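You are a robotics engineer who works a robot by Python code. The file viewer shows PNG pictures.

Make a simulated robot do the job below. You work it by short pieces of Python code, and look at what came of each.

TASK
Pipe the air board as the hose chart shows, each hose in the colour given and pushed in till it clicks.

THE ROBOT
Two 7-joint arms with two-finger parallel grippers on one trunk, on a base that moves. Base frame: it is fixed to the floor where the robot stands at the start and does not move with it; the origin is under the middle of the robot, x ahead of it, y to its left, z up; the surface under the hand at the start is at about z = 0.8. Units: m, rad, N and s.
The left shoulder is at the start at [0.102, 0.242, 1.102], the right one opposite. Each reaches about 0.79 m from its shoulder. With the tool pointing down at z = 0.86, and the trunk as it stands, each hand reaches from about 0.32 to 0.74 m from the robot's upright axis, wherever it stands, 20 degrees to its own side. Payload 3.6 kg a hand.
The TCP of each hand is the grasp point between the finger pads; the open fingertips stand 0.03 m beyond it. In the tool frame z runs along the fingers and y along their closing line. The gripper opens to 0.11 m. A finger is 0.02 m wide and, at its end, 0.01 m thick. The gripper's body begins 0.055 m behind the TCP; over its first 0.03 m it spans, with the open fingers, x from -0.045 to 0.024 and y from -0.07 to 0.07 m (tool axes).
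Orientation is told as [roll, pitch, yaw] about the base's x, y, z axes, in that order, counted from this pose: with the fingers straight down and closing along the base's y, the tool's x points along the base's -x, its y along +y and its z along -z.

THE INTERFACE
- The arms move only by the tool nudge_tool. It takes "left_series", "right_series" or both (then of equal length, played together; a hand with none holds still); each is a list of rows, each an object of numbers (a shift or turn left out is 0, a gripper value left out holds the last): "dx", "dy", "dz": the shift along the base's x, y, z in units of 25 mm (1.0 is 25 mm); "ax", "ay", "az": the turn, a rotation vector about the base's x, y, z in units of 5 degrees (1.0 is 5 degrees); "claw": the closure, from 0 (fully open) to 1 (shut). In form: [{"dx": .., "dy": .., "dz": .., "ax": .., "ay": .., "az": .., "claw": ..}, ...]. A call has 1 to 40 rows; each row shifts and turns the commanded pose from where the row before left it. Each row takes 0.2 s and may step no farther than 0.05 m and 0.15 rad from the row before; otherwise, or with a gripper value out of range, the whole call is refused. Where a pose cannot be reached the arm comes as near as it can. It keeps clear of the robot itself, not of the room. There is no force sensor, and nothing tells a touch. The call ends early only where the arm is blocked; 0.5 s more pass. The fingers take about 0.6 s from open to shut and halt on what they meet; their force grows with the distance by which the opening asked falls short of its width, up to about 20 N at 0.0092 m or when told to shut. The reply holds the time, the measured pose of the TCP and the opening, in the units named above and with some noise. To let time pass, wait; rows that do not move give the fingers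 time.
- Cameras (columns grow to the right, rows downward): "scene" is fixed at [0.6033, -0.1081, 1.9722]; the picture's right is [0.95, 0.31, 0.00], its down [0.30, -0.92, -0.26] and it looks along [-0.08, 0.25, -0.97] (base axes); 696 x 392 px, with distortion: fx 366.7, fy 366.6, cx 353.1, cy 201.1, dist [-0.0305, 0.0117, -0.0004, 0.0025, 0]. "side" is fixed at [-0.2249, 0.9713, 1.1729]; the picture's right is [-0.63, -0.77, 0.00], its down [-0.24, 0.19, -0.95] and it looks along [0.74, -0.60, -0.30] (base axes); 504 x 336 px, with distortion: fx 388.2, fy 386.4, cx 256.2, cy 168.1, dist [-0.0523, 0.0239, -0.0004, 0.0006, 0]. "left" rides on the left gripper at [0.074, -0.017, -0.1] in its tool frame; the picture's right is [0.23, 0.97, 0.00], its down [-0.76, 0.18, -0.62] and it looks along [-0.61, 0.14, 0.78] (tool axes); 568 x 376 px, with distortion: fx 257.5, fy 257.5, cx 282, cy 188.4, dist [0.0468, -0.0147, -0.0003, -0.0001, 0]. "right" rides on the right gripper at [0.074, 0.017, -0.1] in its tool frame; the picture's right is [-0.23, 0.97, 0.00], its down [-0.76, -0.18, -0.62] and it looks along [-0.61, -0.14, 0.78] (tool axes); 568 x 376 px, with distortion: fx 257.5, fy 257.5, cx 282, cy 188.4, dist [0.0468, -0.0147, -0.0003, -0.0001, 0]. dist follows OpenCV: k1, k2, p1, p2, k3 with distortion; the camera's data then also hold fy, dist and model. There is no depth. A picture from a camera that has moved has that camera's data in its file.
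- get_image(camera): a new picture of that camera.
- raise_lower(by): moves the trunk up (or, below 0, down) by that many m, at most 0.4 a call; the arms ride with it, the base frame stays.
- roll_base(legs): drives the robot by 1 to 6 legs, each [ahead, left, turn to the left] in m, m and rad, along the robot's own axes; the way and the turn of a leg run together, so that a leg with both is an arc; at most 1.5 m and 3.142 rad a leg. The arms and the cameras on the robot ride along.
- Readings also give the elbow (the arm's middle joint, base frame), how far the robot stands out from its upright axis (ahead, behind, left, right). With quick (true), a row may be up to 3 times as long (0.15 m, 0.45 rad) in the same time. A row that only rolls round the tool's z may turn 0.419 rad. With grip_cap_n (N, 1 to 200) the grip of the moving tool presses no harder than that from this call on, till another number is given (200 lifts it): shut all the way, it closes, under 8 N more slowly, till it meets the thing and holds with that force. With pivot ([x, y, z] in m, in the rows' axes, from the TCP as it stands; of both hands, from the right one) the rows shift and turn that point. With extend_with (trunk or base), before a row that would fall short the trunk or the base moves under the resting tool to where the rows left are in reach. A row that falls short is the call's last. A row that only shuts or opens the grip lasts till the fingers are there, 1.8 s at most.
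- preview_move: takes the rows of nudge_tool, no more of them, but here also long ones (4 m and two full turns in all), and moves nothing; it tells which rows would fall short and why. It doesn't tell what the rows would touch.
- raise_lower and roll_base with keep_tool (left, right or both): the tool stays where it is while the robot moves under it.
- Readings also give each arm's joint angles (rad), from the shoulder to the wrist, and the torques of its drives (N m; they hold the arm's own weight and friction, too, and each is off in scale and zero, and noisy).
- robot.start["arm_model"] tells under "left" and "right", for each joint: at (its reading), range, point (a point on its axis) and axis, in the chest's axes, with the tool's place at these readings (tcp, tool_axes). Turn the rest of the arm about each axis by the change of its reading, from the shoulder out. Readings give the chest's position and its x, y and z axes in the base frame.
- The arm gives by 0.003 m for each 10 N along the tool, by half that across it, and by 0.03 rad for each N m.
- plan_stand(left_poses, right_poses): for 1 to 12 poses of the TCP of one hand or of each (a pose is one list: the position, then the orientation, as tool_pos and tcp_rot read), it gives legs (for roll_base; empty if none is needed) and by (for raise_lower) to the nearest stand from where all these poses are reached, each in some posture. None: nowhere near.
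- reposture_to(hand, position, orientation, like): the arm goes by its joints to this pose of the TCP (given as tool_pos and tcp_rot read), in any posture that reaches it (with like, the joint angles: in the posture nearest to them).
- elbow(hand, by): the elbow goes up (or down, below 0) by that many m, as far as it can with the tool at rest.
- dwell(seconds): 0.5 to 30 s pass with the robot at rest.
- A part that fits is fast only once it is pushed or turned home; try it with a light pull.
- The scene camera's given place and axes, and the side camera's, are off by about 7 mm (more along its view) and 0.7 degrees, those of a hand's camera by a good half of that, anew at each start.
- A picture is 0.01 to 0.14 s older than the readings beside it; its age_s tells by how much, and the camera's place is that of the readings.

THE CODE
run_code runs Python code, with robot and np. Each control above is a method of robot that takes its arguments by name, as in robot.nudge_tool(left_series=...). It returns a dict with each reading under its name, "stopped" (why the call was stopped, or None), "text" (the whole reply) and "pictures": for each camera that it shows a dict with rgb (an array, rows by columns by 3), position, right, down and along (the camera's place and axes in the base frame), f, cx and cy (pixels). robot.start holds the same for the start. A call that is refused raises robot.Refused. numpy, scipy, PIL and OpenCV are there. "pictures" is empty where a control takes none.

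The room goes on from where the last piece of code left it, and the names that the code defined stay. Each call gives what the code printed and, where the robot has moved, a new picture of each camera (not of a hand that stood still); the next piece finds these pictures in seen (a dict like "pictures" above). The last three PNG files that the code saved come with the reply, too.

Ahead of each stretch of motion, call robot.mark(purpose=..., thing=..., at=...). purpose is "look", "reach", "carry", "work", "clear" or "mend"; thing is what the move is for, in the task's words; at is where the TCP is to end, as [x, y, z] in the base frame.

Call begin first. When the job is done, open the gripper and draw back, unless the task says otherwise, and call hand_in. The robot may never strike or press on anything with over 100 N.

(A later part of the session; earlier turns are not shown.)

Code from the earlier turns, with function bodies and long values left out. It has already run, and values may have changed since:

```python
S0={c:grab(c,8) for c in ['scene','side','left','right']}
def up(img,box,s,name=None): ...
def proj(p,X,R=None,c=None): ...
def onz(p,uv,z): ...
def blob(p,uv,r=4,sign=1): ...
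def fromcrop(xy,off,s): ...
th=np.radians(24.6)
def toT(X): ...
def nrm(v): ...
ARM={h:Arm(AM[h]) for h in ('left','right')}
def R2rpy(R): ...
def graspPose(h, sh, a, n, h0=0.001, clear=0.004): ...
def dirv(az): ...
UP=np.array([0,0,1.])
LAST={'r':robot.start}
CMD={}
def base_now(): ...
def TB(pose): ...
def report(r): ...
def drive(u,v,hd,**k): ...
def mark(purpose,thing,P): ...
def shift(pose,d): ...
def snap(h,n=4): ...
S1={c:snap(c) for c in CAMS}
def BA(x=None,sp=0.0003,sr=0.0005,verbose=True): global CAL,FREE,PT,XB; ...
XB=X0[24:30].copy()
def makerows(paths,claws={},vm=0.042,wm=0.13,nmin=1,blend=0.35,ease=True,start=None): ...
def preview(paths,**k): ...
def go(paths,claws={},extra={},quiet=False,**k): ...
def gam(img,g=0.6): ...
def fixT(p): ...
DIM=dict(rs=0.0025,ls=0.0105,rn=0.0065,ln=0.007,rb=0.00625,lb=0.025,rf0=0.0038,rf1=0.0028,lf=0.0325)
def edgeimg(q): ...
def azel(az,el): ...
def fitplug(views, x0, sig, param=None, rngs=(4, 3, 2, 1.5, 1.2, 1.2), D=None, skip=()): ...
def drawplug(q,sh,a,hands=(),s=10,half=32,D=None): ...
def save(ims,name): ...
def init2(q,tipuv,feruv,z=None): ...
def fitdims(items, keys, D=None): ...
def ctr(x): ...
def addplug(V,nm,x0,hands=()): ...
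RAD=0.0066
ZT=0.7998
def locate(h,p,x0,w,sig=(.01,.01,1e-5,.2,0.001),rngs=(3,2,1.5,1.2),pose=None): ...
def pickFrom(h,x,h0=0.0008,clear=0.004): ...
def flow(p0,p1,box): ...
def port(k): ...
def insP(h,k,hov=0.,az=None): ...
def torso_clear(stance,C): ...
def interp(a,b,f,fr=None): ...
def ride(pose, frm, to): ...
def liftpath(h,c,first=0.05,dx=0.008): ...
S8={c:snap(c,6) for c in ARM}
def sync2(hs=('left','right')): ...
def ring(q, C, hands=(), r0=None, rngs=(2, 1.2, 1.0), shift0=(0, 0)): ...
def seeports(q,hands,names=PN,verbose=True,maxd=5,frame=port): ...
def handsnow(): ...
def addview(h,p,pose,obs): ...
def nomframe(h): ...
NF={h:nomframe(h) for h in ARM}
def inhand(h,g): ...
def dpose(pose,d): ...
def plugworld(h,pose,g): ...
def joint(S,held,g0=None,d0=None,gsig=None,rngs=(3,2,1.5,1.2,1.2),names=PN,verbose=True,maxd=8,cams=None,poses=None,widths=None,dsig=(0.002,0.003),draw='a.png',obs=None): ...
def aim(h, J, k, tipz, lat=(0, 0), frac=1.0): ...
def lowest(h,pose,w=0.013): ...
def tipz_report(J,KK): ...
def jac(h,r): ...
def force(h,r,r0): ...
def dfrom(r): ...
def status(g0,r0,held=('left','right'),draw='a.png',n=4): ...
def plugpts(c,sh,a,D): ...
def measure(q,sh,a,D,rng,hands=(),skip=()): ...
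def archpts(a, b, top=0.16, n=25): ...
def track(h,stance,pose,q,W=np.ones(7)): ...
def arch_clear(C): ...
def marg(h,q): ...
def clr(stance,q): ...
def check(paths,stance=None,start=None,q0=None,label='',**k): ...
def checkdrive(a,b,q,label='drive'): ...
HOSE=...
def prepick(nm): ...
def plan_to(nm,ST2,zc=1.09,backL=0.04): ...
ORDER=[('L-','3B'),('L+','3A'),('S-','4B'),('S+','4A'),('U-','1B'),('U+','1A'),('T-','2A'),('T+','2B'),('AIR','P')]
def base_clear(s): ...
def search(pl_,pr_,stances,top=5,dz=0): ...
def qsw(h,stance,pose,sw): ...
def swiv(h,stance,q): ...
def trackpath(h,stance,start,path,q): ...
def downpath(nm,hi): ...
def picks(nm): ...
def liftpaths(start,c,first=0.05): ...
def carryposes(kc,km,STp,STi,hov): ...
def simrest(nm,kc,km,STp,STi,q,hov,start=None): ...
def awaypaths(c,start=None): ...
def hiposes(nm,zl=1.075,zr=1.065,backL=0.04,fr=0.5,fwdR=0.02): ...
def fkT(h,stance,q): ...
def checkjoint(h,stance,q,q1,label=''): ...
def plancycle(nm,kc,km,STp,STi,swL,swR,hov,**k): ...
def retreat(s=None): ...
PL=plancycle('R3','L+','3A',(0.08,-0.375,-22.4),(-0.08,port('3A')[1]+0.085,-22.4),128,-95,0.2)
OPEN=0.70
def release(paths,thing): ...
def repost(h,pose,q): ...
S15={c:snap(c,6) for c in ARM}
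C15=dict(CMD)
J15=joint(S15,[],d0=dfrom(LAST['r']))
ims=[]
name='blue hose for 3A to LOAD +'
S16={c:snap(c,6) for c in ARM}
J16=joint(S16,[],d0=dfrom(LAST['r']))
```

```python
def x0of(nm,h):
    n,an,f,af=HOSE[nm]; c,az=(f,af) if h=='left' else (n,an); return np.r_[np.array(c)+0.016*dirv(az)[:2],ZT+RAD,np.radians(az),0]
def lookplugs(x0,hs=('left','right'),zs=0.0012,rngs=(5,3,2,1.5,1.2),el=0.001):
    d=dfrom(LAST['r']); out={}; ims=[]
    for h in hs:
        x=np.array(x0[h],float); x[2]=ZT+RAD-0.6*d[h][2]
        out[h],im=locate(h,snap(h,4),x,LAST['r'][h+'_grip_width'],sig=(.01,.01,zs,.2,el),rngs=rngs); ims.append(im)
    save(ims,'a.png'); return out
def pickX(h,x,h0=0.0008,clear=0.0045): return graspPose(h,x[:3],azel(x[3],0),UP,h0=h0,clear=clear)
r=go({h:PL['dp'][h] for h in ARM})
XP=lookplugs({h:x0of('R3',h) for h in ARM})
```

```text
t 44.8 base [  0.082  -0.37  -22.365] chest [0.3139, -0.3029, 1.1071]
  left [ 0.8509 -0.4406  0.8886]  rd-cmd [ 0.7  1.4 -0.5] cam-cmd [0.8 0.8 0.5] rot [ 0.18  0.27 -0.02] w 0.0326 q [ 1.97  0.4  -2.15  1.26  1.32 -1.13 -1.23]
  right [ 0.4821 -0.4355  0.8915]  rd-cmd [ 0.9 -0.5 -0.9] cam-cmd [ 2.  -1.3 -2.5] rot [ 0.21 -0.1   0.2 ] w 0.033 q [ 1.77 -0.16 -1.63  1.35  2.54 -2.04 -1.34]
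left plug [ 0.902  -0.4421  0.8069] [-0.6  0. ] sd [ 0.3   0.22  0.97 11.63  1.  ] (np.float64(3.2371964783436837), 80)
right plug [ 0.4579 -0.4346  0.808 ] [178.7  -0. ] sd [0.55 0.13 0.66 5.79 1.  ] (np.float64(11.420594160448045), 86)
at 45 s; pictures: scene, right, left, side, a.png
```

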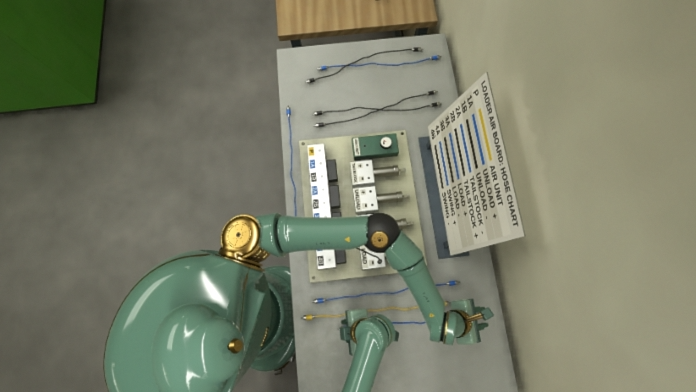

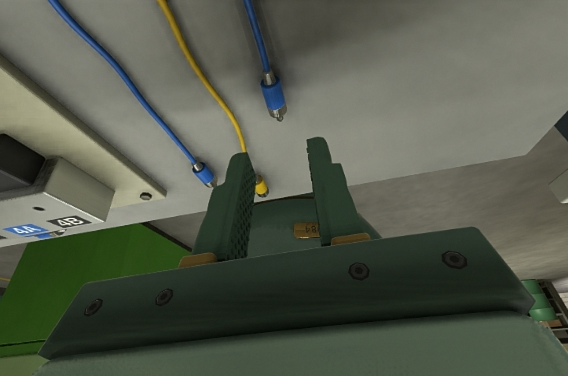

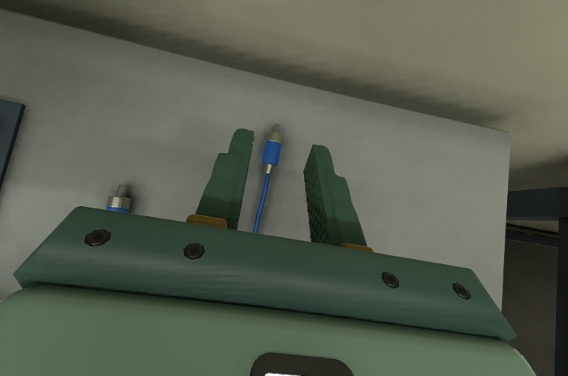

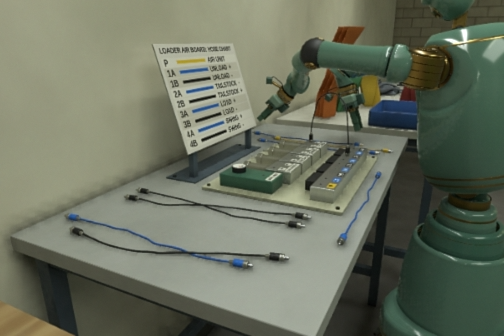

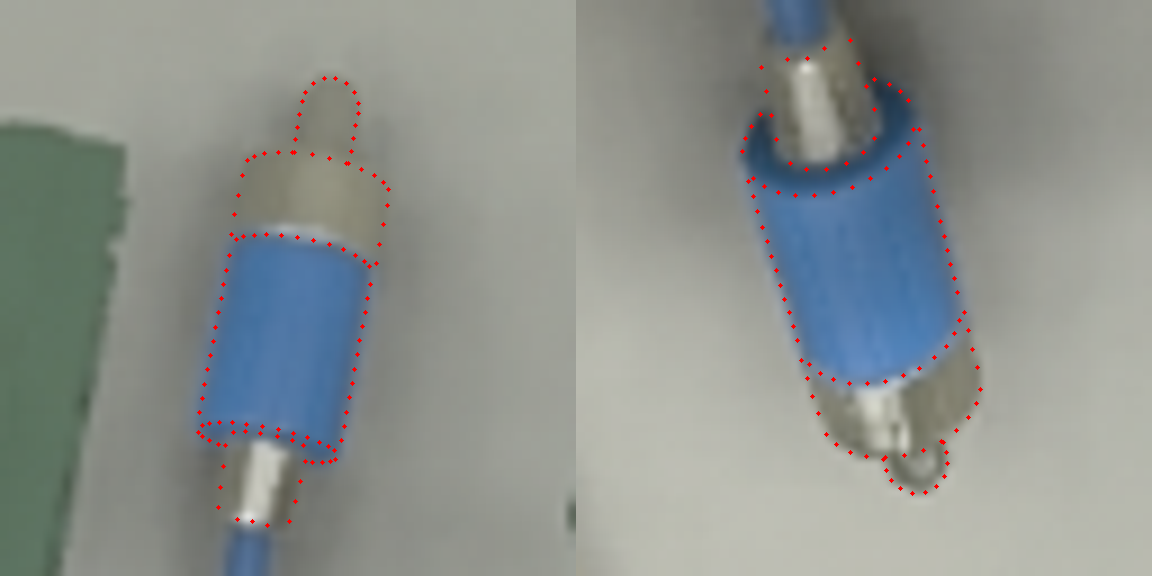

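```python
def relg(h,x,pose=None):
    pose=pose or CMD[h]; s,a,n=NF[h]; ax=pose[1].T@azel(*x[3:]); c=pose[1].T@(x[:3]-pose[0])-0.016*ax-(s-0.016*a)
    return np.array([c@a,c@n,c[1],np.arcsin(ax@n),ax[1]])
def descend(XP,name,hs=('left','right'),h0=0.0002):
    g={h:pickX(h,XP[h],h0) for h in hs}; mark('reach',name,g[hs[-1]][0])
    r=go({h:[shift(g[h],UP*0.02-(0.004*azel(XP[h][3],0) if h=='left' else 0)),g[h]] for h in hs},vm=0.02)
    X2={}; ims=[]
    for h in hs:
        X2[h],im=locate(h,snap(h,4),XP[h],r[h+'_grip_width'],sig=(.003,.003,.002,.05,.001),rngs=(4,3,2,1.5,1.2)); ims.append(im); gg=relg(h,X2[h]); print('  in-hand a,n,y',(gg[:3]*1000).round(2),np.degrees(gg[3:]).round(1))
    save(ims,'a.png'); return X2
XP2=descend(XP,name)
```

```text
t 46.2 base [  0.082  -0.37  -22.365] chest [0.3146, -0.304, 1.108]
  left [ 0.8692 -0.4416  0.8282]  rd-cmd [-0.1  0.2 -0.6] cam-cmd [-0.1  1.3  0.6] rot [ 0.02 -0.13 -0.05] w 0.0326 q [ 1.79  0.35 -2.11  1.07  1.2  -1.02 -1.3 ]
  right [ 0.4817 -0.4354  0.8329]  rd-cmd [-0.4 -0.3 -0.3] cam-cmd [ 0.7 -0.7 -1.5] rot [-0.21  0.13  0.23] w 0.033 q [ 1.63 -0.17 -1.67  1.3   2.39 -1.98 -1.39]
left plug [ 0.9018 -0.4414  0.8086] [ 0.1 -0. ] sd [0.2  0.21 0.74 9.74 1.  ] (np.float64(6.272682106091163), 77)
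  in-hand a,n,y [ 0.25  2.51 -0.58] [-0.  -0.6]
right plug [ 0.4583 -0.4344  0.8064] [178.6  -0. ] sd [0.74 0.18 0.53 6.58 1.  ] (np.float64(8.97569235662629), 63)
  in-hand a,n,y [ 0.11 -0.85 -0.14] [-0.  -0.1]
at 46 s; pictures: scene, right, left, side, a.png
```

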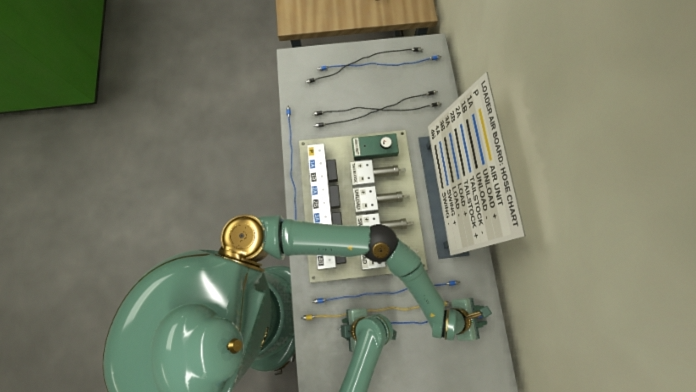

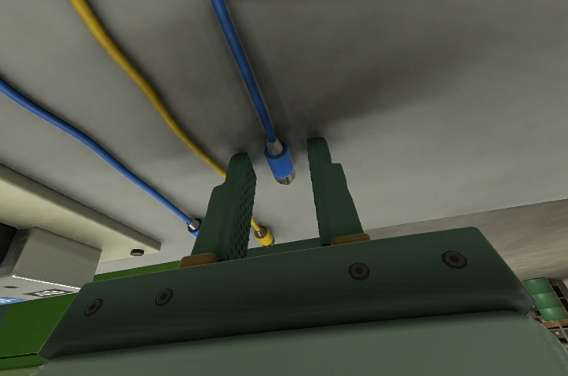

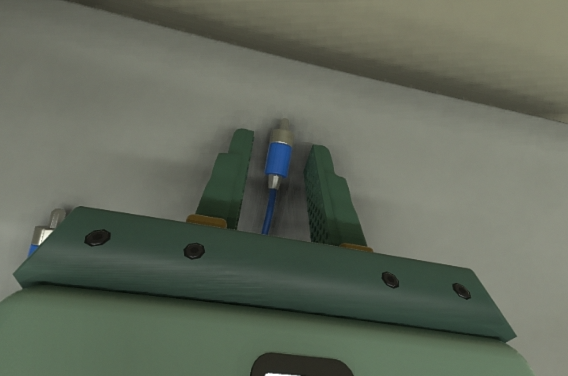

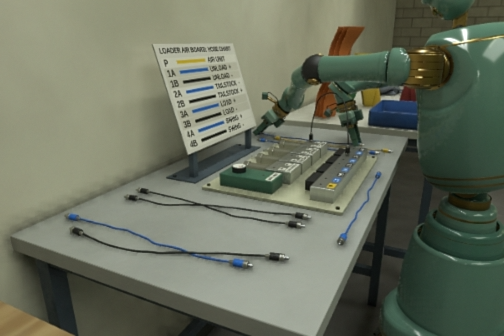

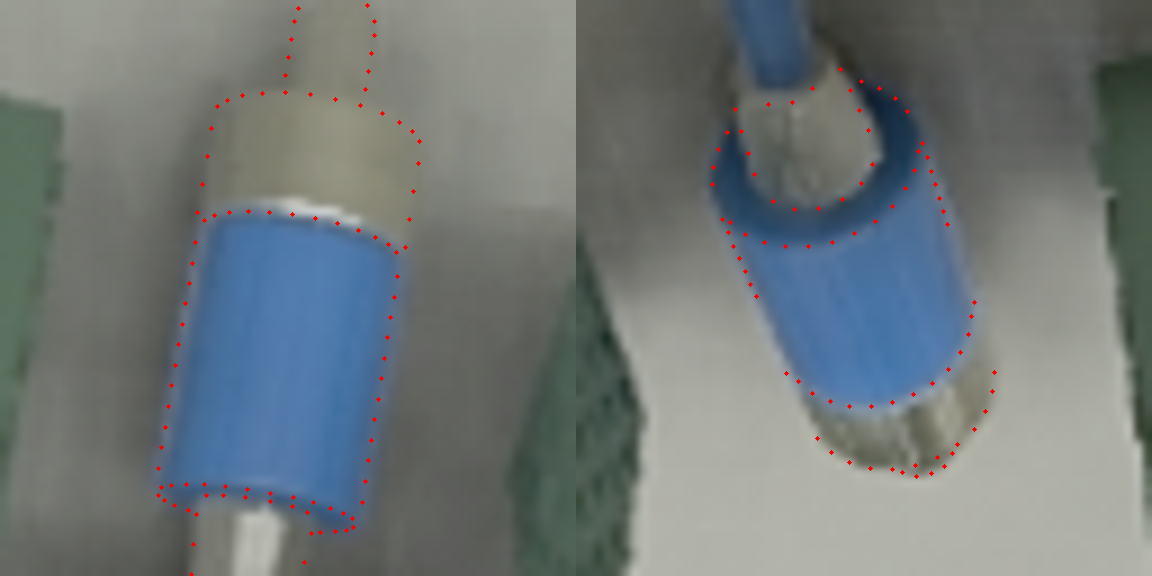

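```python
def close(hs=('left','right'),dz={'left':-0.0006,'right':-0.0008}):
    r=robot.nudge_tool(**{h+'_series':[{'dz':dz[h]/0.025,'claw':1.0},{'claw':1.0}] for h in hs})
    for h in hs: CMD[h]=shift(CMD[h],(0,0,dz[h]))
    report(r); return r
r=close()
def planlift(PL):
    b=base_now(); c=carryposes(PL['kc'],PL['km'],b,PL['STi'],PL['hov']); pa=liftpaths(CMD,c)
    q={h:np.array(LAST['r'][h+'_joint angles']) for h in ARM}; simrest(PL['nm'],PL['kc'],PL['km'],b,PL['STi'],q,PL['hov'],start=dict(CMD)); preview(pa); return pa
pa=planlift(PL)
```

```text
t 47.0 base [  0.082  -0.37  -22.365] chest [0.3143, -0.304, 1.108]
  left [ 0.8686 -0.4418  0.8281]  rd-cmd [-0.6  0.  -0.1] cam-cmd [-0.2  1.  -0.1] rot [-0.07 -0.21 -0.1 ] w 0.0127 q [ 1.79  0.35 -2.11  1.07  1.2  -1.02 -1.29]
  right [ 0.4833 -0.4361  0.8321]  rd-cmd [ 1.3 -1.  -0.3] cam-cmd [ 1.1 -0.7 -1.2] rot [-0.1   0.22 -0.23] w 0.0131 q [ 1.63 -0.17 -1.67  1.3   2.39 -1.98 -1.39]
lift 19 rows; arms,chart,archL,archR,torso,mL,mR [0.037 0.087 0.02  0.118 0.043 0.3   0.251] at [ 0  0  0  1 17 18  0] end [0.072 0.145 0.073 0.166 0.043 0.3   0.469]
drive [0.072 0.113 0.05  0.028 0.043 0.3   0.469]
ins 6 rows; arms,chart,archL,archR,torso,mL,mR [0.072 0.121 0.023 0.026 0.045 0.328 0.406] at [5 5 1 4 0 0 5] end [0.072 0.121 0.036 0.028 0.074 0.486 0.406]
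ins sw [96, -108] [ 1.69  0.47 -1.69  1.08  2.38 -0.89 -0.63] [ 1.62  0.   -1.99  1.88  0.56 -1.76 -0.72]
19 rows every row is in reach
at 47 s; pictures: scene, right, left, side
```

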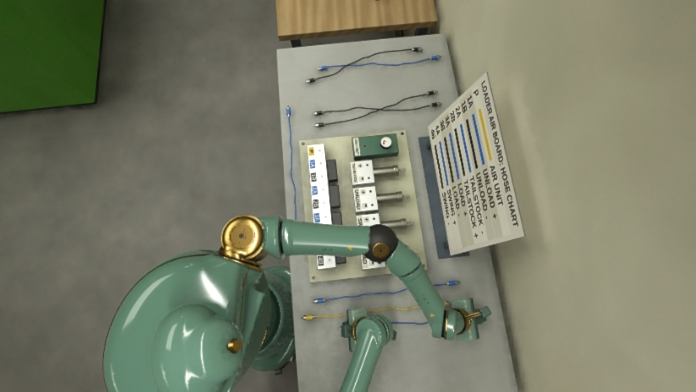

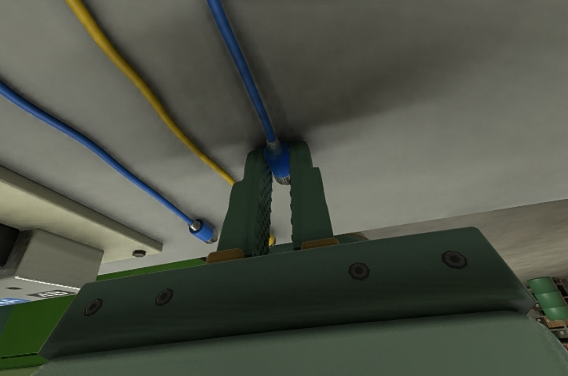

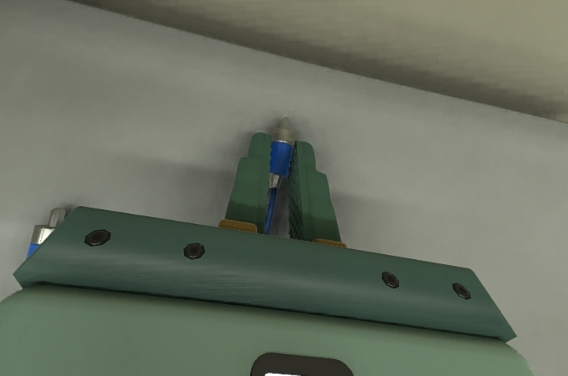

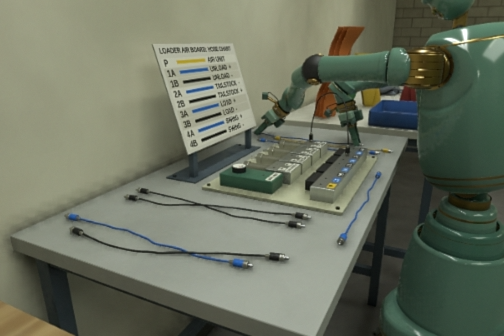

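```python
KK={'left':PL['kc'],'right':PL['km']}
mark('carry',name,insP('right',KK['right'])[0])
r=go(pa)
assert not r['stopped'] and min(r[h+'_grip_width'] for h in ARM)>0.011
r=drive(*PL['STi']); sync2()
def hoverplan(hov=0.022):
    pa={h:[insP(h,KK[h],hov)] for h in ARM}; check(pa); preview(pa); return pa
ph=hoverplan()
```

```text
t 51.3 base [  0.082  -0.37  -22.365] chest [0.3146, -0.304, 1.1074]
  left [ 0.7578 -0.5424  1.075 ]  rd-cmd [-0.3  1.4 -0.7] cam-cmd [0.9 1.9 1.2] rot [ 0.07  0.26 -0.08] w 0.0125 q [ 2.02  0.49 -1.6   1.08  2.52 -1.27 -0.31]
  right [ 0.5824 -0.4561  1.0683]  rd-cmd [ 0.7 -1.3  1.2] cam-cmd [ 1.2 -1.7 -2. ] rot [0.   0.03 0.06] w 0.0132 q [ 1.96  0.05 -1.59  2.02  1.08 -1.87 -0.9 ]
t 54.5 base [ -0.084  -0.014 -22.308] chest [0.0145, -0.0441, 1.1081]
  left [ 0.593  -0.1802  1.0749]  rd-cmd [ 1.3 -0.8 -2. ] cam-cmd [0. 0. 0.] rot [0. 0. 0.] w 0.0125 q [ 2.02  0.49 -1.6   1.08  2.52 -1.27 -0.31]
  right [ 0.4172 -0.0934  1.0667]  rd-cmd [-1.6 -1.1 -0.1] cam-cmd [0. 0. 0.] rot [0. 0. 0.] w 0.0132 q [ 1.96  0.05 -1.59  2.02  1.08 -1.87 -0.9 ]
 6 rows; arms,chart,archL,archR,torso,mL,mR [0.071 0.128 0.025 0.026 0.046 0.37  0.404] at [0 5 1 5 0 0 5] end [0.072 0.128 0.034 0.026 0.074 0.522 0.404]
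6 rows every row is in reach
at 54 s; pictures: scene, right, left, side
```

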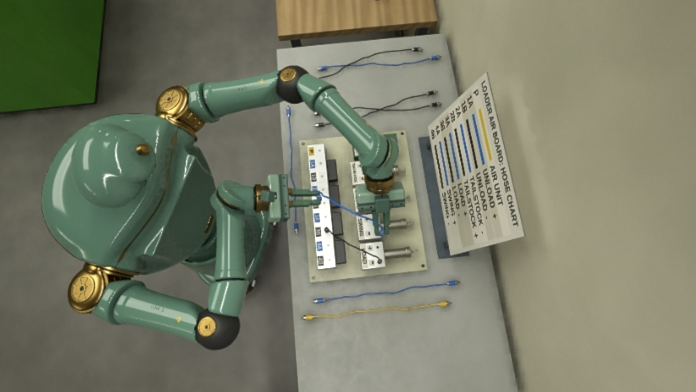

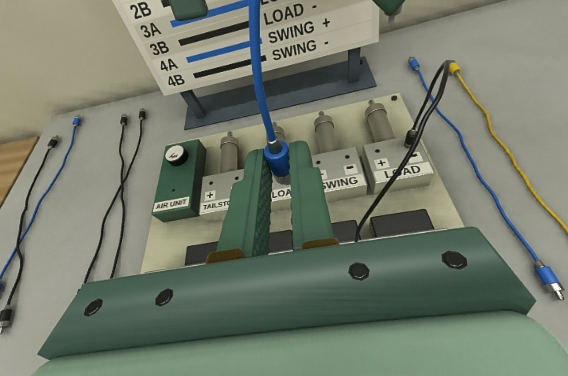

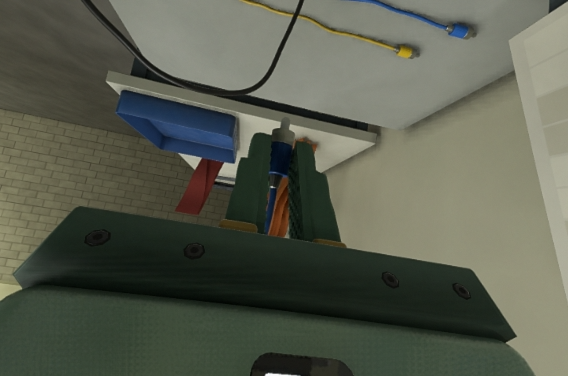

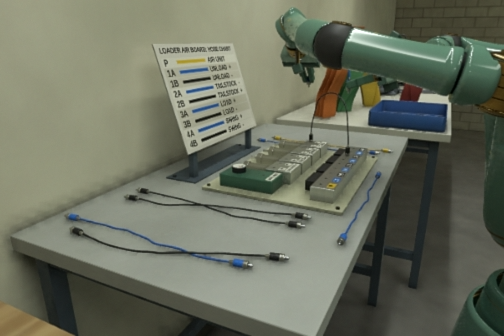

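```python
GS0={'left':np.array([0.002,0.001,0.0003,0.2,0.012]),'right':np.array([0.0015,0.001,0.0003,0.1,0.012])}
G0={'left':np.array([0.0005,-0.0005,0.0001,0.08,0.014]),'right':np.array([0.0,-0.0003,-0.0002,0.04,0.01])}
def look(g0,d0=None,gsig=None,held=('left','right'),n=6,**k):
    S={c:snap(c,n) for c in ARM}; J=joint(S,list(held),g0=g0,d0=d0 or dfrom(LAST['r']),gsig=gsig or GS0,**k); J['S']=S; tipz_report(J,KK); return J
Jh=look(G0,rngs=(4,3,2,1.5,1.2,1.2))
```

```text
left tip [ 0.5931 -0.1998  1.0312] sd [1.69 0.73 1.04] axis [ 0.014  0.032 -0.999] | g a,n,y [ 1.74  0.14 -0.01] pitch,yaw [1.6 0.9] sd [0.27 0.71 0.13] [1.3 0.4]
right tip [ 0.4428 -0.0938  1.0334] sd [0.75 0.69 0.85] axis [-0.052 -0.01  -0.999] | g a,n,y [-0.15 -0.81  0.07] pitch,yaw [2.9 0.5] sd [0.67 0.52 0.16] [0.8 0.5]
  left d [ 0.4  1.6 -0.8  0.1 -0.   0. ] ports [] rms 
  right d [-0.6 -0.7 -0.1 -0.3  0.2 -1.4] ports ['AIR', 'T+', 'T-', 'S+', 'S-', 'L+'] rms 0.07
  edges {('left', 'left'): 49, ('right', 'left'): 22, ('right', 'right'): 37} cost 9.8
left tip - port [ -2.51   7.51 187.77] gap at shoulder 197.52
right tip - port [ -2.44   1.76 190.02] gap at shoulder 199.77
at 54 s; pictures: a.png
```

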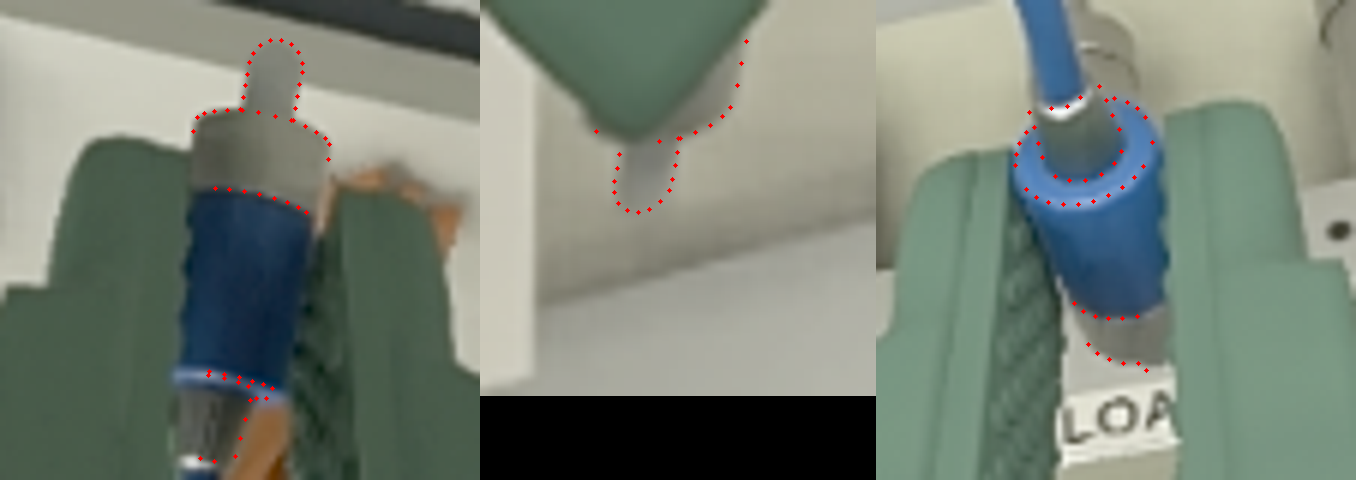

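```python
def lower(Jh,tz=0.008,via=None):
    pa={h:([via[h]] if via else [])+[aim(h,Jh,KK[h],tz+0.03),aim(h,Jh,KK[h],tz)] for h in ARM}
    r=go(pa,vm=0.035); J=look(Jh['g'],d0={h:0.5*(Jh['d'][h]+dfrom(r)[h]) for h in ARM}); J['r']=r; return J
Ja=lower(Jh)
```

```text
t 56.5 base [ -0.084  -0.014 -22.308] chest [0.0149, -0.0445, 1.1086]
  left [ 0.5954 -0.186   0.8953]  rd-cmd [-0.1 -0.1 -0.1] cam-cmd [1.3 2.8 2. ] rot [-0.01 -0.23 -0.22] w 0.0125 q [ 1.66  0.49 -1.57  1.08  2.34 -0.96 -0.6 ]
  right [ 0.4187 -0.0973  0.8846]  rd-cmd [-0.  -2.3  1.2] cam-cmd [ 0.5 -0.9 -2.1] rot [ 0.01 -0.01 -0.19] w 0.0132 q [ 1.64 -0.   -1.98  1.89  0.55 -1.79 -0.68]
left tip [ 0.5967 -0.2068  0.8511] sd [0.19 0.28 0.15] axis [ 0.001 -0.002 -1.   ] | g a,n,y [ 1.89 -0.72 -0.01] pitch,yaw [1.6 0.8] sd [0.17 0.47 0.14] [0.8 0.4]
right tip [ 0.4467 -0.096   0.8509] sd [0.48 0.31 0.62] axis [ 0.005 -0.001 -1.   ] | g a,n,y [-0.07 -0.93  0.13] pitch,yaw [2.7 0.6] sd [0.64 0.5  0.14] [0.8 0.5]
  left d [ 1.4  3.2 -1.  -1.1 -3.2 -4.3] ports ['4B', 'S-', 'L+'] rms 0.05
  right d [ 0.6 -1.  -0.5 -0.2 -0.8 -4.2] ports ['P', '1A', '1B', '2A', '4A', '4B', 'AIR', 'T+', 'T-', 'U+', 'S+', 'S-', 'L+'] rms 0.07
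  edges {('left', 'left'): 49, ('right', 'left'): 19, ('right', 'right'): 37} cost 12.2
left tip - port [1.07 0.57 7.73] gap at shoulder 17.49
right tip - port [ 1.5  -0.47  7.5 ] gap at shoulder 17.26
at 56 s; pictures: scene, right, left, side, a.png
```

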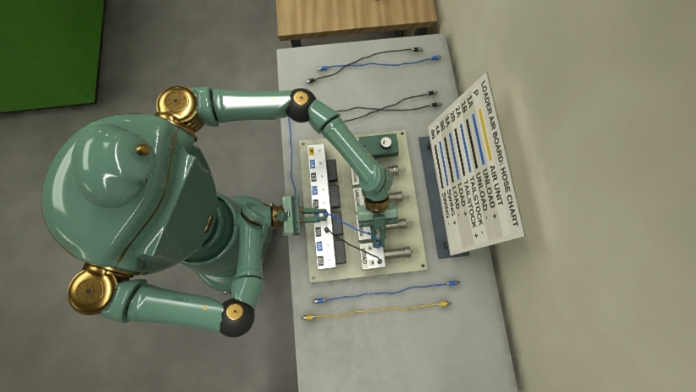

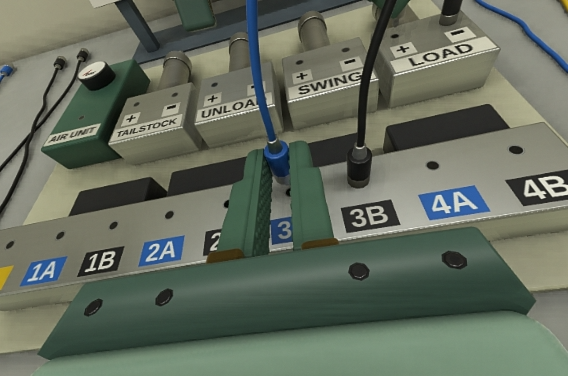

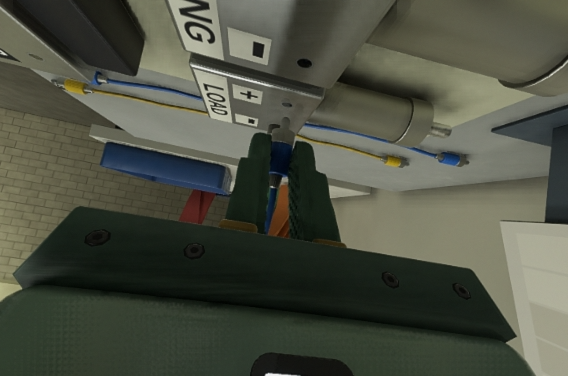

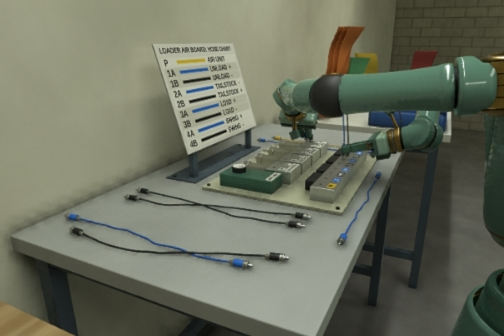

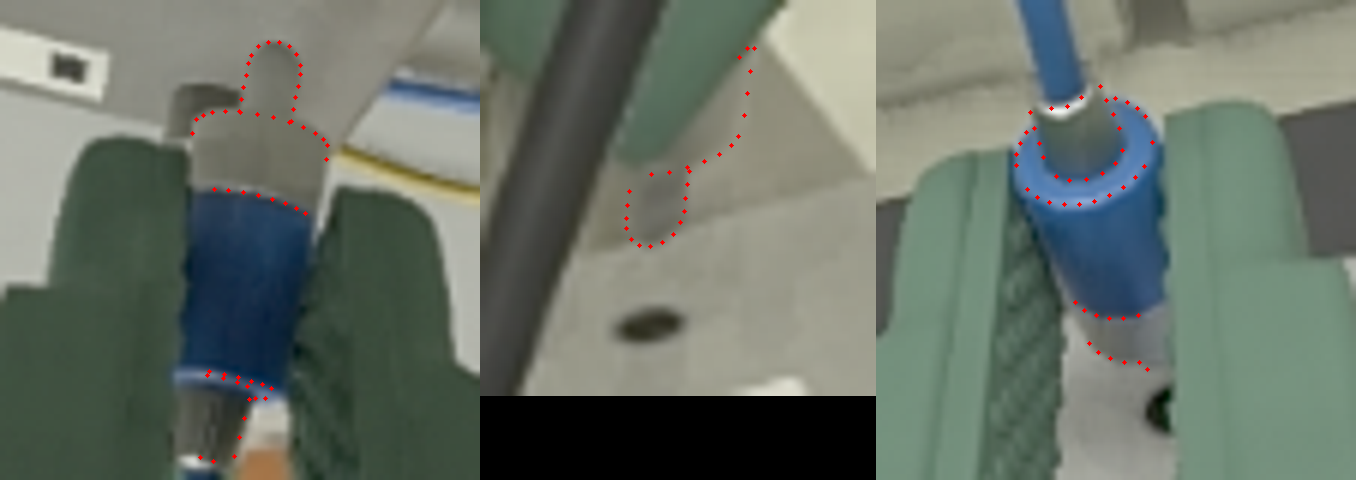

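```python
LAT={'left':(0,0),'right':(-0.00025,-0.0001)}
def insert(Ja,name,hs=('left','right'),over=0.0065):
    mark('work',name,aim(hs[-1],Ja,KK[hs[-1]],-DIM['ls'])[0]); r0=Ja['r']
    r=go({h:[aim(h,Ja,KK[h],0.003,LAT[h]),aim(h,Ja,KK[h],-0.005,LAT[h])] for h in hs},vm=0.003,blend=0.15,quiet=True)
    d=dfrom(r); ok=True
    for h in hs:
        dz=(d[h][2]-Ja['d'][h][2])*1000; f=force(h,r,r0); print(h,'entry: lag mm',round(dz,1),'force',f.round(1)); ok&=(dz<3.2 and f[2]<7)
    if not ok: print('NOT FREE'); return status(Ja['g'],r0,held=hs)
    r=go({h:[aim(h,Ja,KK[h],-DIM['ls']-over,LAT[h])] for h in hs},vm=0.003)
    return status(Ja['g'],r0,held=hs)
def pull(Ja,name,hs=('left','right'),up_=0.003):
    t={h:[aim(h,Ja,KK[h],-DIM['ls']+up_,LAT[h])] for h in hs}; mark('work',name,t[hs[-1]][0][0]); go(t,nmin=2); return status(Ja['g'],Ja['r'],held=hs,draw='b.png')
Jp=insert(Ja,name)
```

```text
left entry: lag mm 3.0 force [ 1.2 -0.3  4.5]
right entry: lag mm 2.5 force [ 2.3 -1.   5.7]
t 59.2 base [ -0.084  -0.014 -22.308] chest [0.0137, -0.0458, 1.108]
  left [ 0.5961 -0.1866  0.8764]  rd-cmd [1.7 0.  4.9] cam-cmd [1.3 0.2 7.1] rot [-0.76 -0.4   0.15] w 0.0125 q [ 1.61  0.48 -1.56  1.06  2.33 -0.93 -0.63]
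  right [ 0.416  -0.0959  0.8671]  rd-cmd [-1.2 -1.2  7.4] cam-cmd [ 0.5 -1.8  5.9] rot [-0.28 -1.24 -0.53] w 0.0132 q [ 1.59 -0.01 -2.01  1.85  0.49 -1.8  -0.66]
left tip [ 0.5958 -0.2074  0.8338] sd [0.31 0.48 0.23] axis [ 0.005  0.003 -1.   ] | g a,n,y [ 1.51 -0.45  0.11] pitch,yaw [2.4 0.9] sd [0.2  0.39 0.17] [1.3 0.5]
right tip [ 0.4443 -0.096   0.8348] sd [0.47 0.3  0.49] axis [ 0.017 -0.008 -1.   ] | g a,n,y [-0.32 -0.85  0.16] pitch,yaw [2.9 0.7] sd [0.52 0.41 0.14] [0.8 0.5]
  left d [  1.2   2.9   5.  -12.9  -6.1   1.9] ports ['4B', 'S+', 'S-'] rms 0.02
  right d [ -0.6  -0.9   6.3  -5.7 -21.5  -9.1] ports ['1A', '1B', '2A', '2B', '4A', '4B', 'AIR', 'T+', 'T-', 'U+', 'S+', 'S-'] rms 0.08
  edges {('left', 'left'): 22, ('right', 'left'): 4, ('right', 'right'): 35} cost 10.3
left tip - port [ 0.15 -0.08 -9.63] gap at shoulder 0.13
right tip - port [-0.95 -0.46 -8.67] gap at shoulder 1.1
left force on hand [2.9 0.5 9.8]
right force on hand [ 0.5 -4.9 17.2]
at 59 s; pictures: scene, right, left, side, a.png
```

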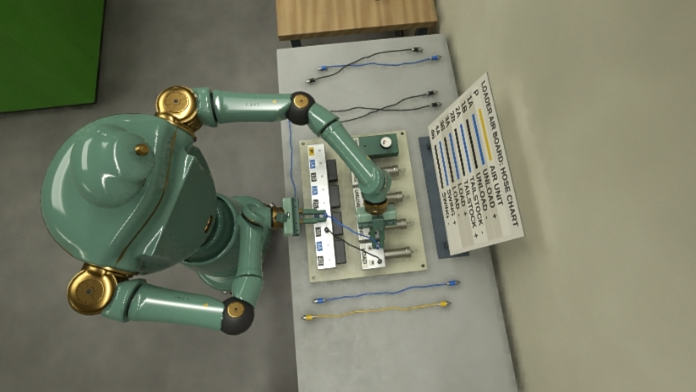

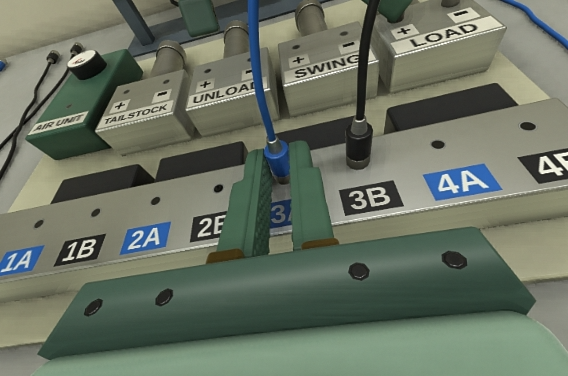

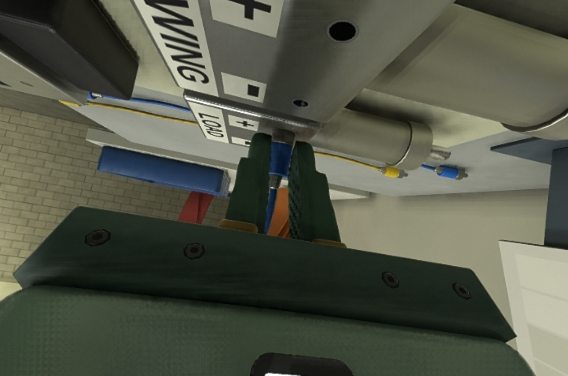

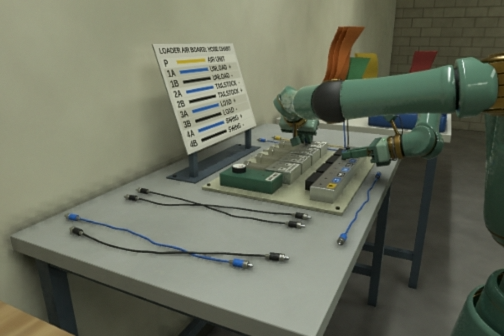

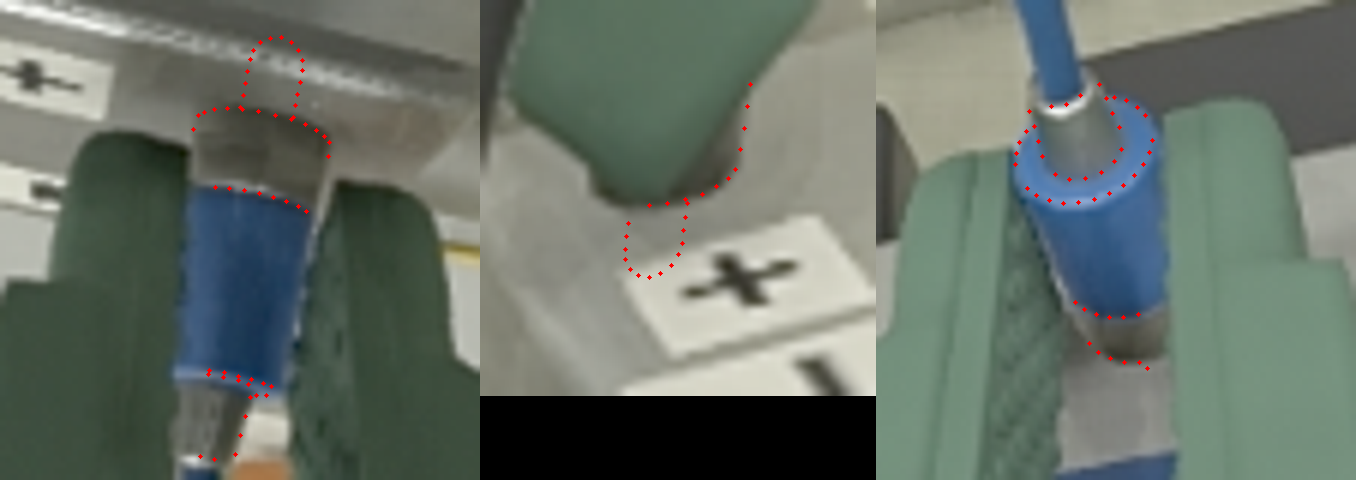

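```python
def tipz_report(J,KK):
    for h in J['tip']:
        e=J['tip'][h]-port(KK[h]); s=J['pw'][h][0]-port(KK[h]); v=nrm(J['pw'][h][0]-J['Q'][h]['position']); t=-(s[:2]@v[:2])/(v[:2]@v[:2])
        print(h,'tip - port',(e*1000).round(2),'gap',round(s[2]*1000,2),'gap if centred',round((s[2]+t*v[2])*1000,2))
Jq=pull(Ja,name)
DONE=ORDER[:2]
# left-side plugs from the scene camera (calibrated) and the hand views
qs=fixT(S1['scene'])
def sp(xy): return onz(qs,fromcrop(xy,(270,30),6),0.8066)[0][:2]
LS={'L1n':((308,568),(268,572)),'L2n':((298,498),(262,500)),'L1f':((966,377),(1005,372)),'L2f':((988,448),(1027,443)),'L3n':((322,227),(283,232)),'L3f':((990,165),(1028,160)),'L4n':((252,301),(215,309)),'L4f':((877,116),(915,121)),'Fl':((111,491),(109,455)),'Fr':((157,1178),(160,1222))}
for k,(c,t) in LS.items():
    a=sp(t)-sp(c); print(k,sp(c).round(4),round(np.degrees(np.arctan2(a[1],a[0]))))
up(gam(S0['left']['rgb']),(365,90,430,175),12,'a.png'); up(gam(S8['right']['rgb']),(50,140,115,225),12,'c.png')
```

```text
t 59.9 base [ -0.084  -0.014 -22.308] chest [0.0156, -0.0436, 1.1073]
  left [ 0.5964 -0.187   0.8768]  rd-cmd [ 1.9 -0.4 -4.2] cam-cmd [ 2.2 -0.6 -1.3] rot [-0.09 -0.09  0.06] w 0.0124 q [ 1.65  0.48 -1.6   1.08  2.35 -0.92 -0.62]
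  right [ 0.4171 -0.0953  0.8689]  rd-cmd [-0.  -0.6 -0.3] cam-cmd [ 1.1 -1.1 -3.5] rot [-0.1   0.58 -0.34] w 0.0132 q [ 1.62 -0.01 -2.01  1.87  0.54 -1.79 -0.67]
left tip [ 0.5958 -0.2077  0.8338] sd [0.32 0.82 0.24] axis [-0.002  0.009 -1.   ] | g a,n,y [ 1.47 -0.57  0.06] pitch,yaw [2.1 0.8] sd [0.2  0.46 0.18] [1.4 0.5]
right tip [ 0.4442 -0.0961  0.8347] sd [0.45 0.31 0.49] axis [-0.013 -0.007 -1.   ] | g a,n,y [-0.28 -0.85  0.13] pitch,yaw [3.  0.8] sd [0.51 0.41 0.14] [0.8 0.5]
  left d [ 1.5  2.4 -4.3 -1.6 -1.2  1.5] ports ['4B', 'S+', 'S-'] rms 0.01
  right d [ 0.3 -1.1 -2.4 -3.4  8.1 -5.9] ports ['1A', '1B', '2A', '2B', '4A', '4B', 'AIR', 'T+', 'T-', 'U+', 'S+', 'S-'] rms 0.07
  edges {('left', 'left'): 22, ('right', 'right'): 35} cost 9.3
left tip - port [ 0.13 -0.37 -9.6 ] gap 0.16 gap if centred 0.31
right tip - port [-1.06 -0.51 -8.71] gap 1.05 gap if centred -0.24
left force on hand [ 1.5  0.7 -4.3]
right force on hand [ 1.8 -2.6 -4.3]
L1n [0.4563 0.2405] -180
L2n [0.454  0.2859] 177
L1f [0.8549 0.3244] 2
L2f [0.8602 0.2765] 2
L3n [0.4828 0.4663] -178
L3f [0.893  0.4678] 3
L4n [0.4368 0.4197] -172
L4f [0.8293 0.5096] -15
Fl [0.3454 0.302 ] 90
Fr [ 0.3463 -0.1087] -90
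at 60 s; pictures: scene, side, b.png, a.png, c.png
```

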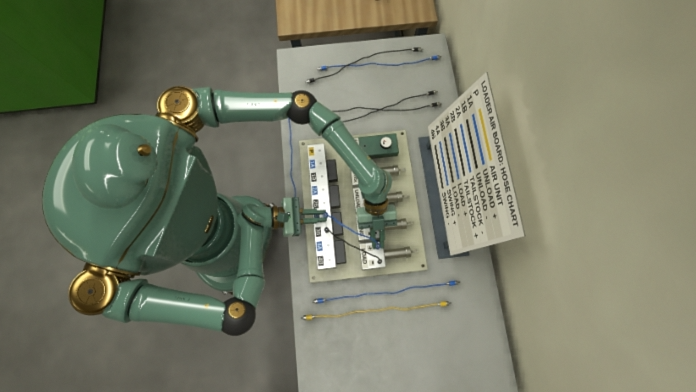

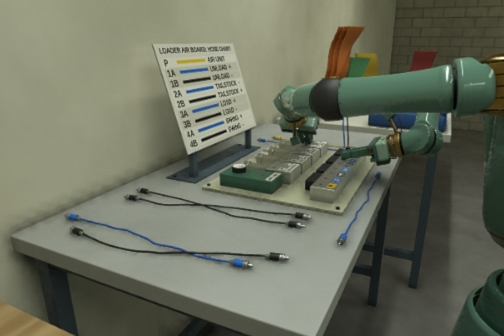

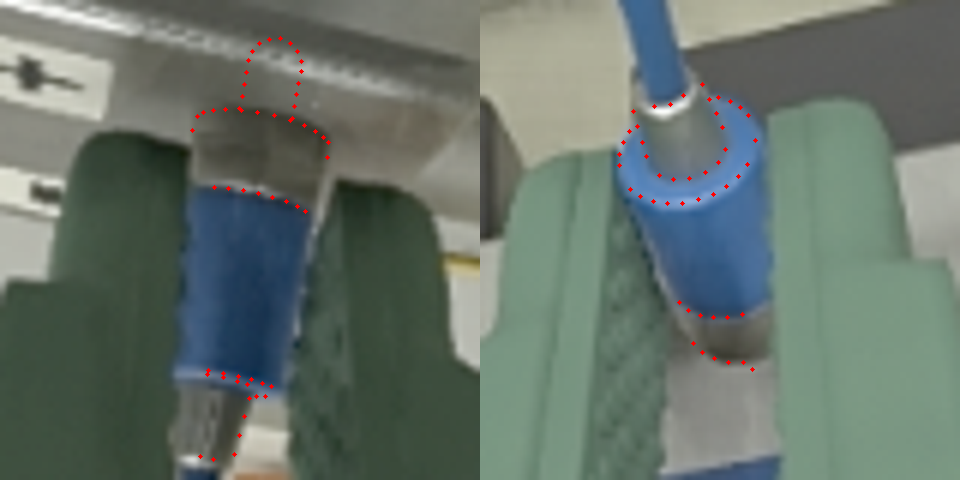

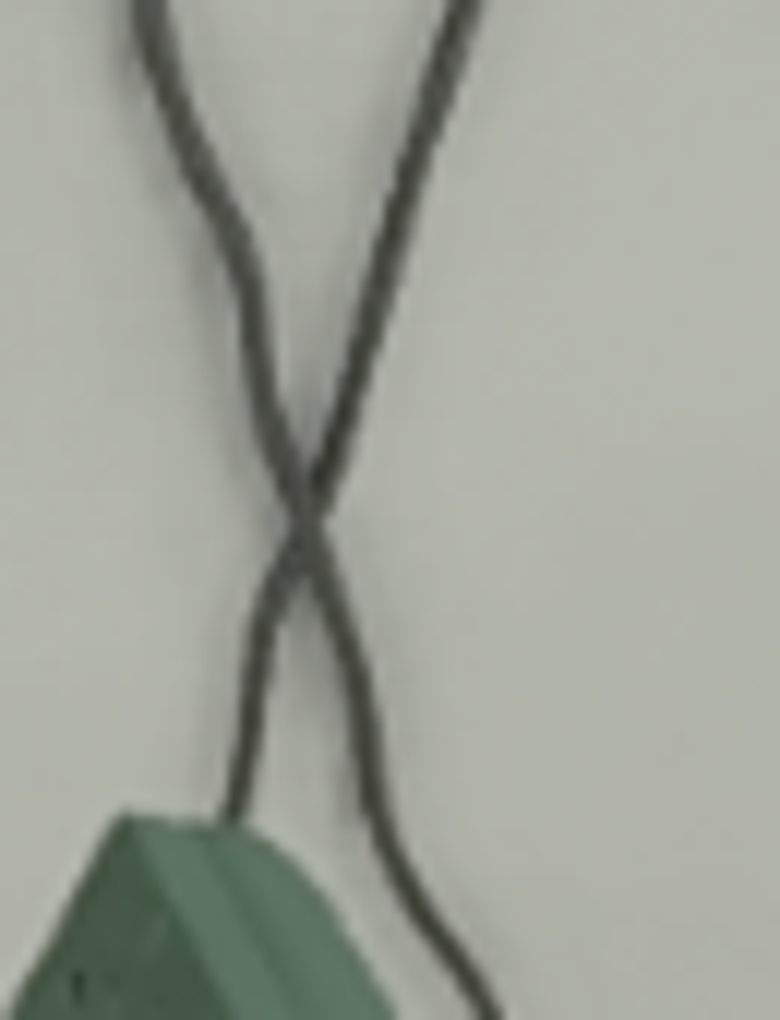

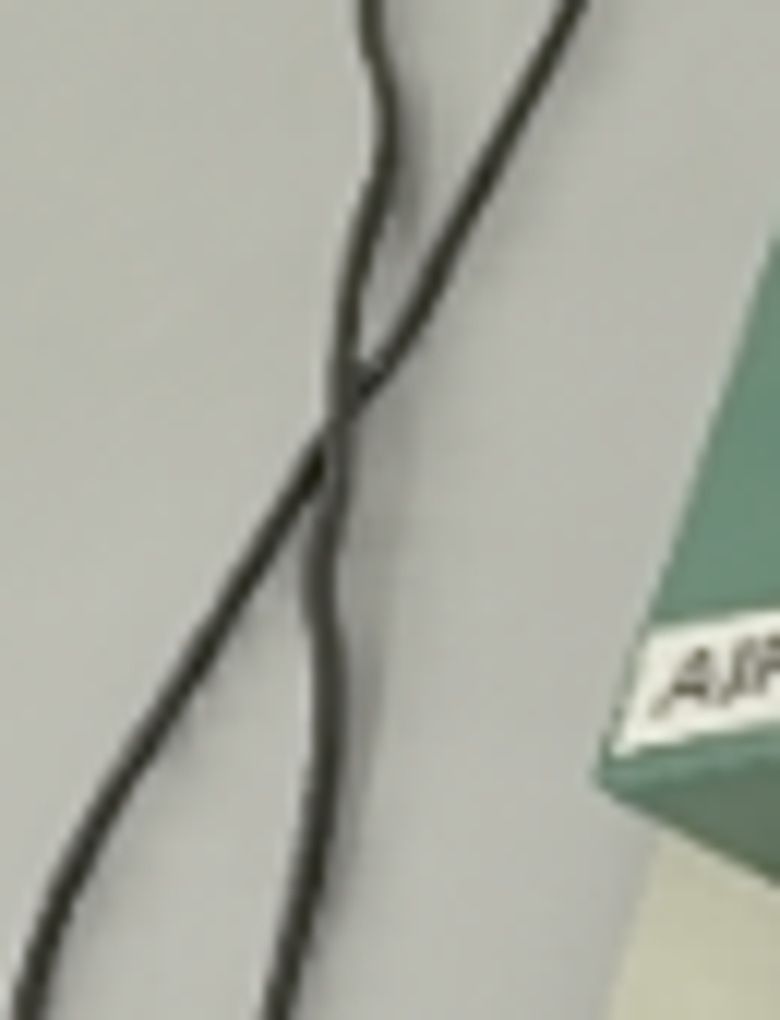

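```python
HOSE.update({'L1':((0.4563,0.2405),180,(0.8549,0.3244),2),'L2':((0.454,0.2859),177,(0.8602,0.2765),2),'L3':((0.4828,0.4663),182,(0.893,0.4678),3),'L4':((0.4368,0.4197),186,(0.8293,0.5096),-10)})
def plan_nudge(nm,kc,km,STp,STi,hov,**k):
    b=base_now(); hi=hiposes(nm,**k); pre=prepick(nm); pk=picks(nm); dp=downpath(nm,hi); c={h:ride(hi[h],STp,b) for h in ARM}; rt=retreat()
    away={h:rt[h]+[c[h]] for h in ARM}
    away['left']=[rt['left'][0],interp(shift(CMD['left'],(0.01,0.07,0.075)),c['left'],0.0,0.12),c['left']]
    print({h:c[h][0].round(3) for h in ARM})
    q=check(away,label='away'); checkdrive(b,STp,q)
    q=check({h:dp[h]+[pk[h]] for h in ARM},stance=STp,start=hi,q0=q,label='down'); print([round(swiv(h,STp,q[h])) for h in ARM],q)
    simrest(nm,kc,km,STp,STi,q,hov)
    return dict(nm=nm,kc=kc,km=km,STp=STp,STi=STi,hov=hov,hi=hi,c=c,dp=dp,pre=pre,away=away)
res=search(picks('L1')['left'],picks('L1')['right'],[(u,0.24+dv,hd) for u in (0.02,0.05,0.07) for dv in (0.02,0.06,0.1,0.14) for hd in (-16,-22.4)],top=5)
PL=plan_nudge('L1','S-','4B',(0.05,0.35,-22.4),(-0.08,port('4B')[1]+0.10,-22.4),0.2,zl=0.98,zr=0.97,fr=0.6,backL=0.02)
```

```text
0.074 [  0.07   0.34 -16.  ] L,R,arms [0.083 0.074 0.082] sw [ 100. -100.] [ 1.64  0.37 -1.76  1.12  1.05 -1.21 -1.37] [ 1.68  0.12 -1.72  1.58  2.37 -1.87 -1.38] elbows [0.54 0.54 1.05] [ 0.4  -0.01  1.06]
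0.072 [  0.07   0.38 -16.  ] L,R,arms [0.072 0.074 0.082] sw [ 100. -100.] [ 1.63  0.24 -1.75  0.98  1.07 -1.21 -1.39] [ 1.69  0.23 -1.73  1.64  2.37 -1.88 -1.42] elbows [0.54 0.54 1.04] [ 0.39 -0.01  1.06]
0.071 [  0.05   0.34 -16.  ] L,R,arms [0.073 0.071 0.078] sw [ 100. -100.] [ 1.63  0.32 -1.76  0.98  1.07 -1.13 -1.47] [ 1.68  0.08 -1.71  1.48  2.39 -1.9  -1.43] elbows [0.52 0.53 1.05] [ 0.38 -0.    1.06]
0.07 [  0.07   0.38 -22.4 ] L,R,arms [0.083 0.07  0.086] sw [ 100. -100.] [ 1.64  0.46 -1.77  1.19  1.06 -1.28 -1.26] [ 1.68  0.06 -1.71  1.49  2.39 -1.94 -1.48] elbows [0.57 0.56 1.05] [0.36 0.01 1.06]
0.065 [  0.05   0.38 -22.4 ] L,R,arms [0.083 0.065 0.083] sw [100. -90.] [ 1.64  0.41 -1.76  1.07  1.07 -1.21 -1.36] [ 1.57  0.03 -1.57  1.38  2.37 -2.13 -1.42] elbows [0.55 0.55 1.05] [0.34 0.02 1.03]
{'left': array([ 0.666, -0.04 ,  0.98 ]), 'right': array([ 0.35 , -0.123,  0.97 ])}
away 18 rows; arms,chart,archL,archR,torso,mL,mR [0.086 0.12  0.001 0.01  0.011 0.498 0.329] at [17 17  0  0  4  1  5] end [0.086 0.12  0.066 0.077 0.107 0.651 0.497]
drive [0.086 0.047 0.066 0.061 0.107 0.651 0.497]
down 8 rows; arms,chart,archL,archR,torso,mL,mR [0.073 0.073 0.428 0.113 0.114 0.592 0.35 ] at [5 7 4 7 0 7 7] end [0.081 0.073 0.435 0.113 0.171 0.592 0.35 ]
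[110, -92] {'left': array([ 1.7477,  0.4806, -1.9733,  1.1647,  1.1222, -1.1139, -1.288 ]), 'right': array([ 1.5884, -0.0513, -1.5982,  1.3331,  2.3728, -2.0901, -1.4185])}
lift 18 rows; arms,chart,archL,archR,torso,mL,mR [0.077 0.074 0.434 0.118 0.048 0.237 0.346] at [ 0  0  0  0 17 17  0] end [0.132 0.189 0.494 0.131 0.048 0.237 0.449]
drive [0.132 0.115 0.05  0.034 0.048 0.237 0.449]
ins 6 rows; arms,chart,archL,archR,torso,mL,mR [0.132 0.121 0.023 0.057 0.05  0.263 0.444] at [1 5 1 1 0 0 0] end [0.132 0.121 0.036 0.066 0.078 0.403 0.495]
ins sw [93, -99] [ 1.67  0.92 -1.66  1.38  2.46 -0.97 -0.78] [ 1.52  0.09 -1.89  1.91  0.47 -1.73 -0.86]
at 60 s; pictures: none, as the robot has not moved
```

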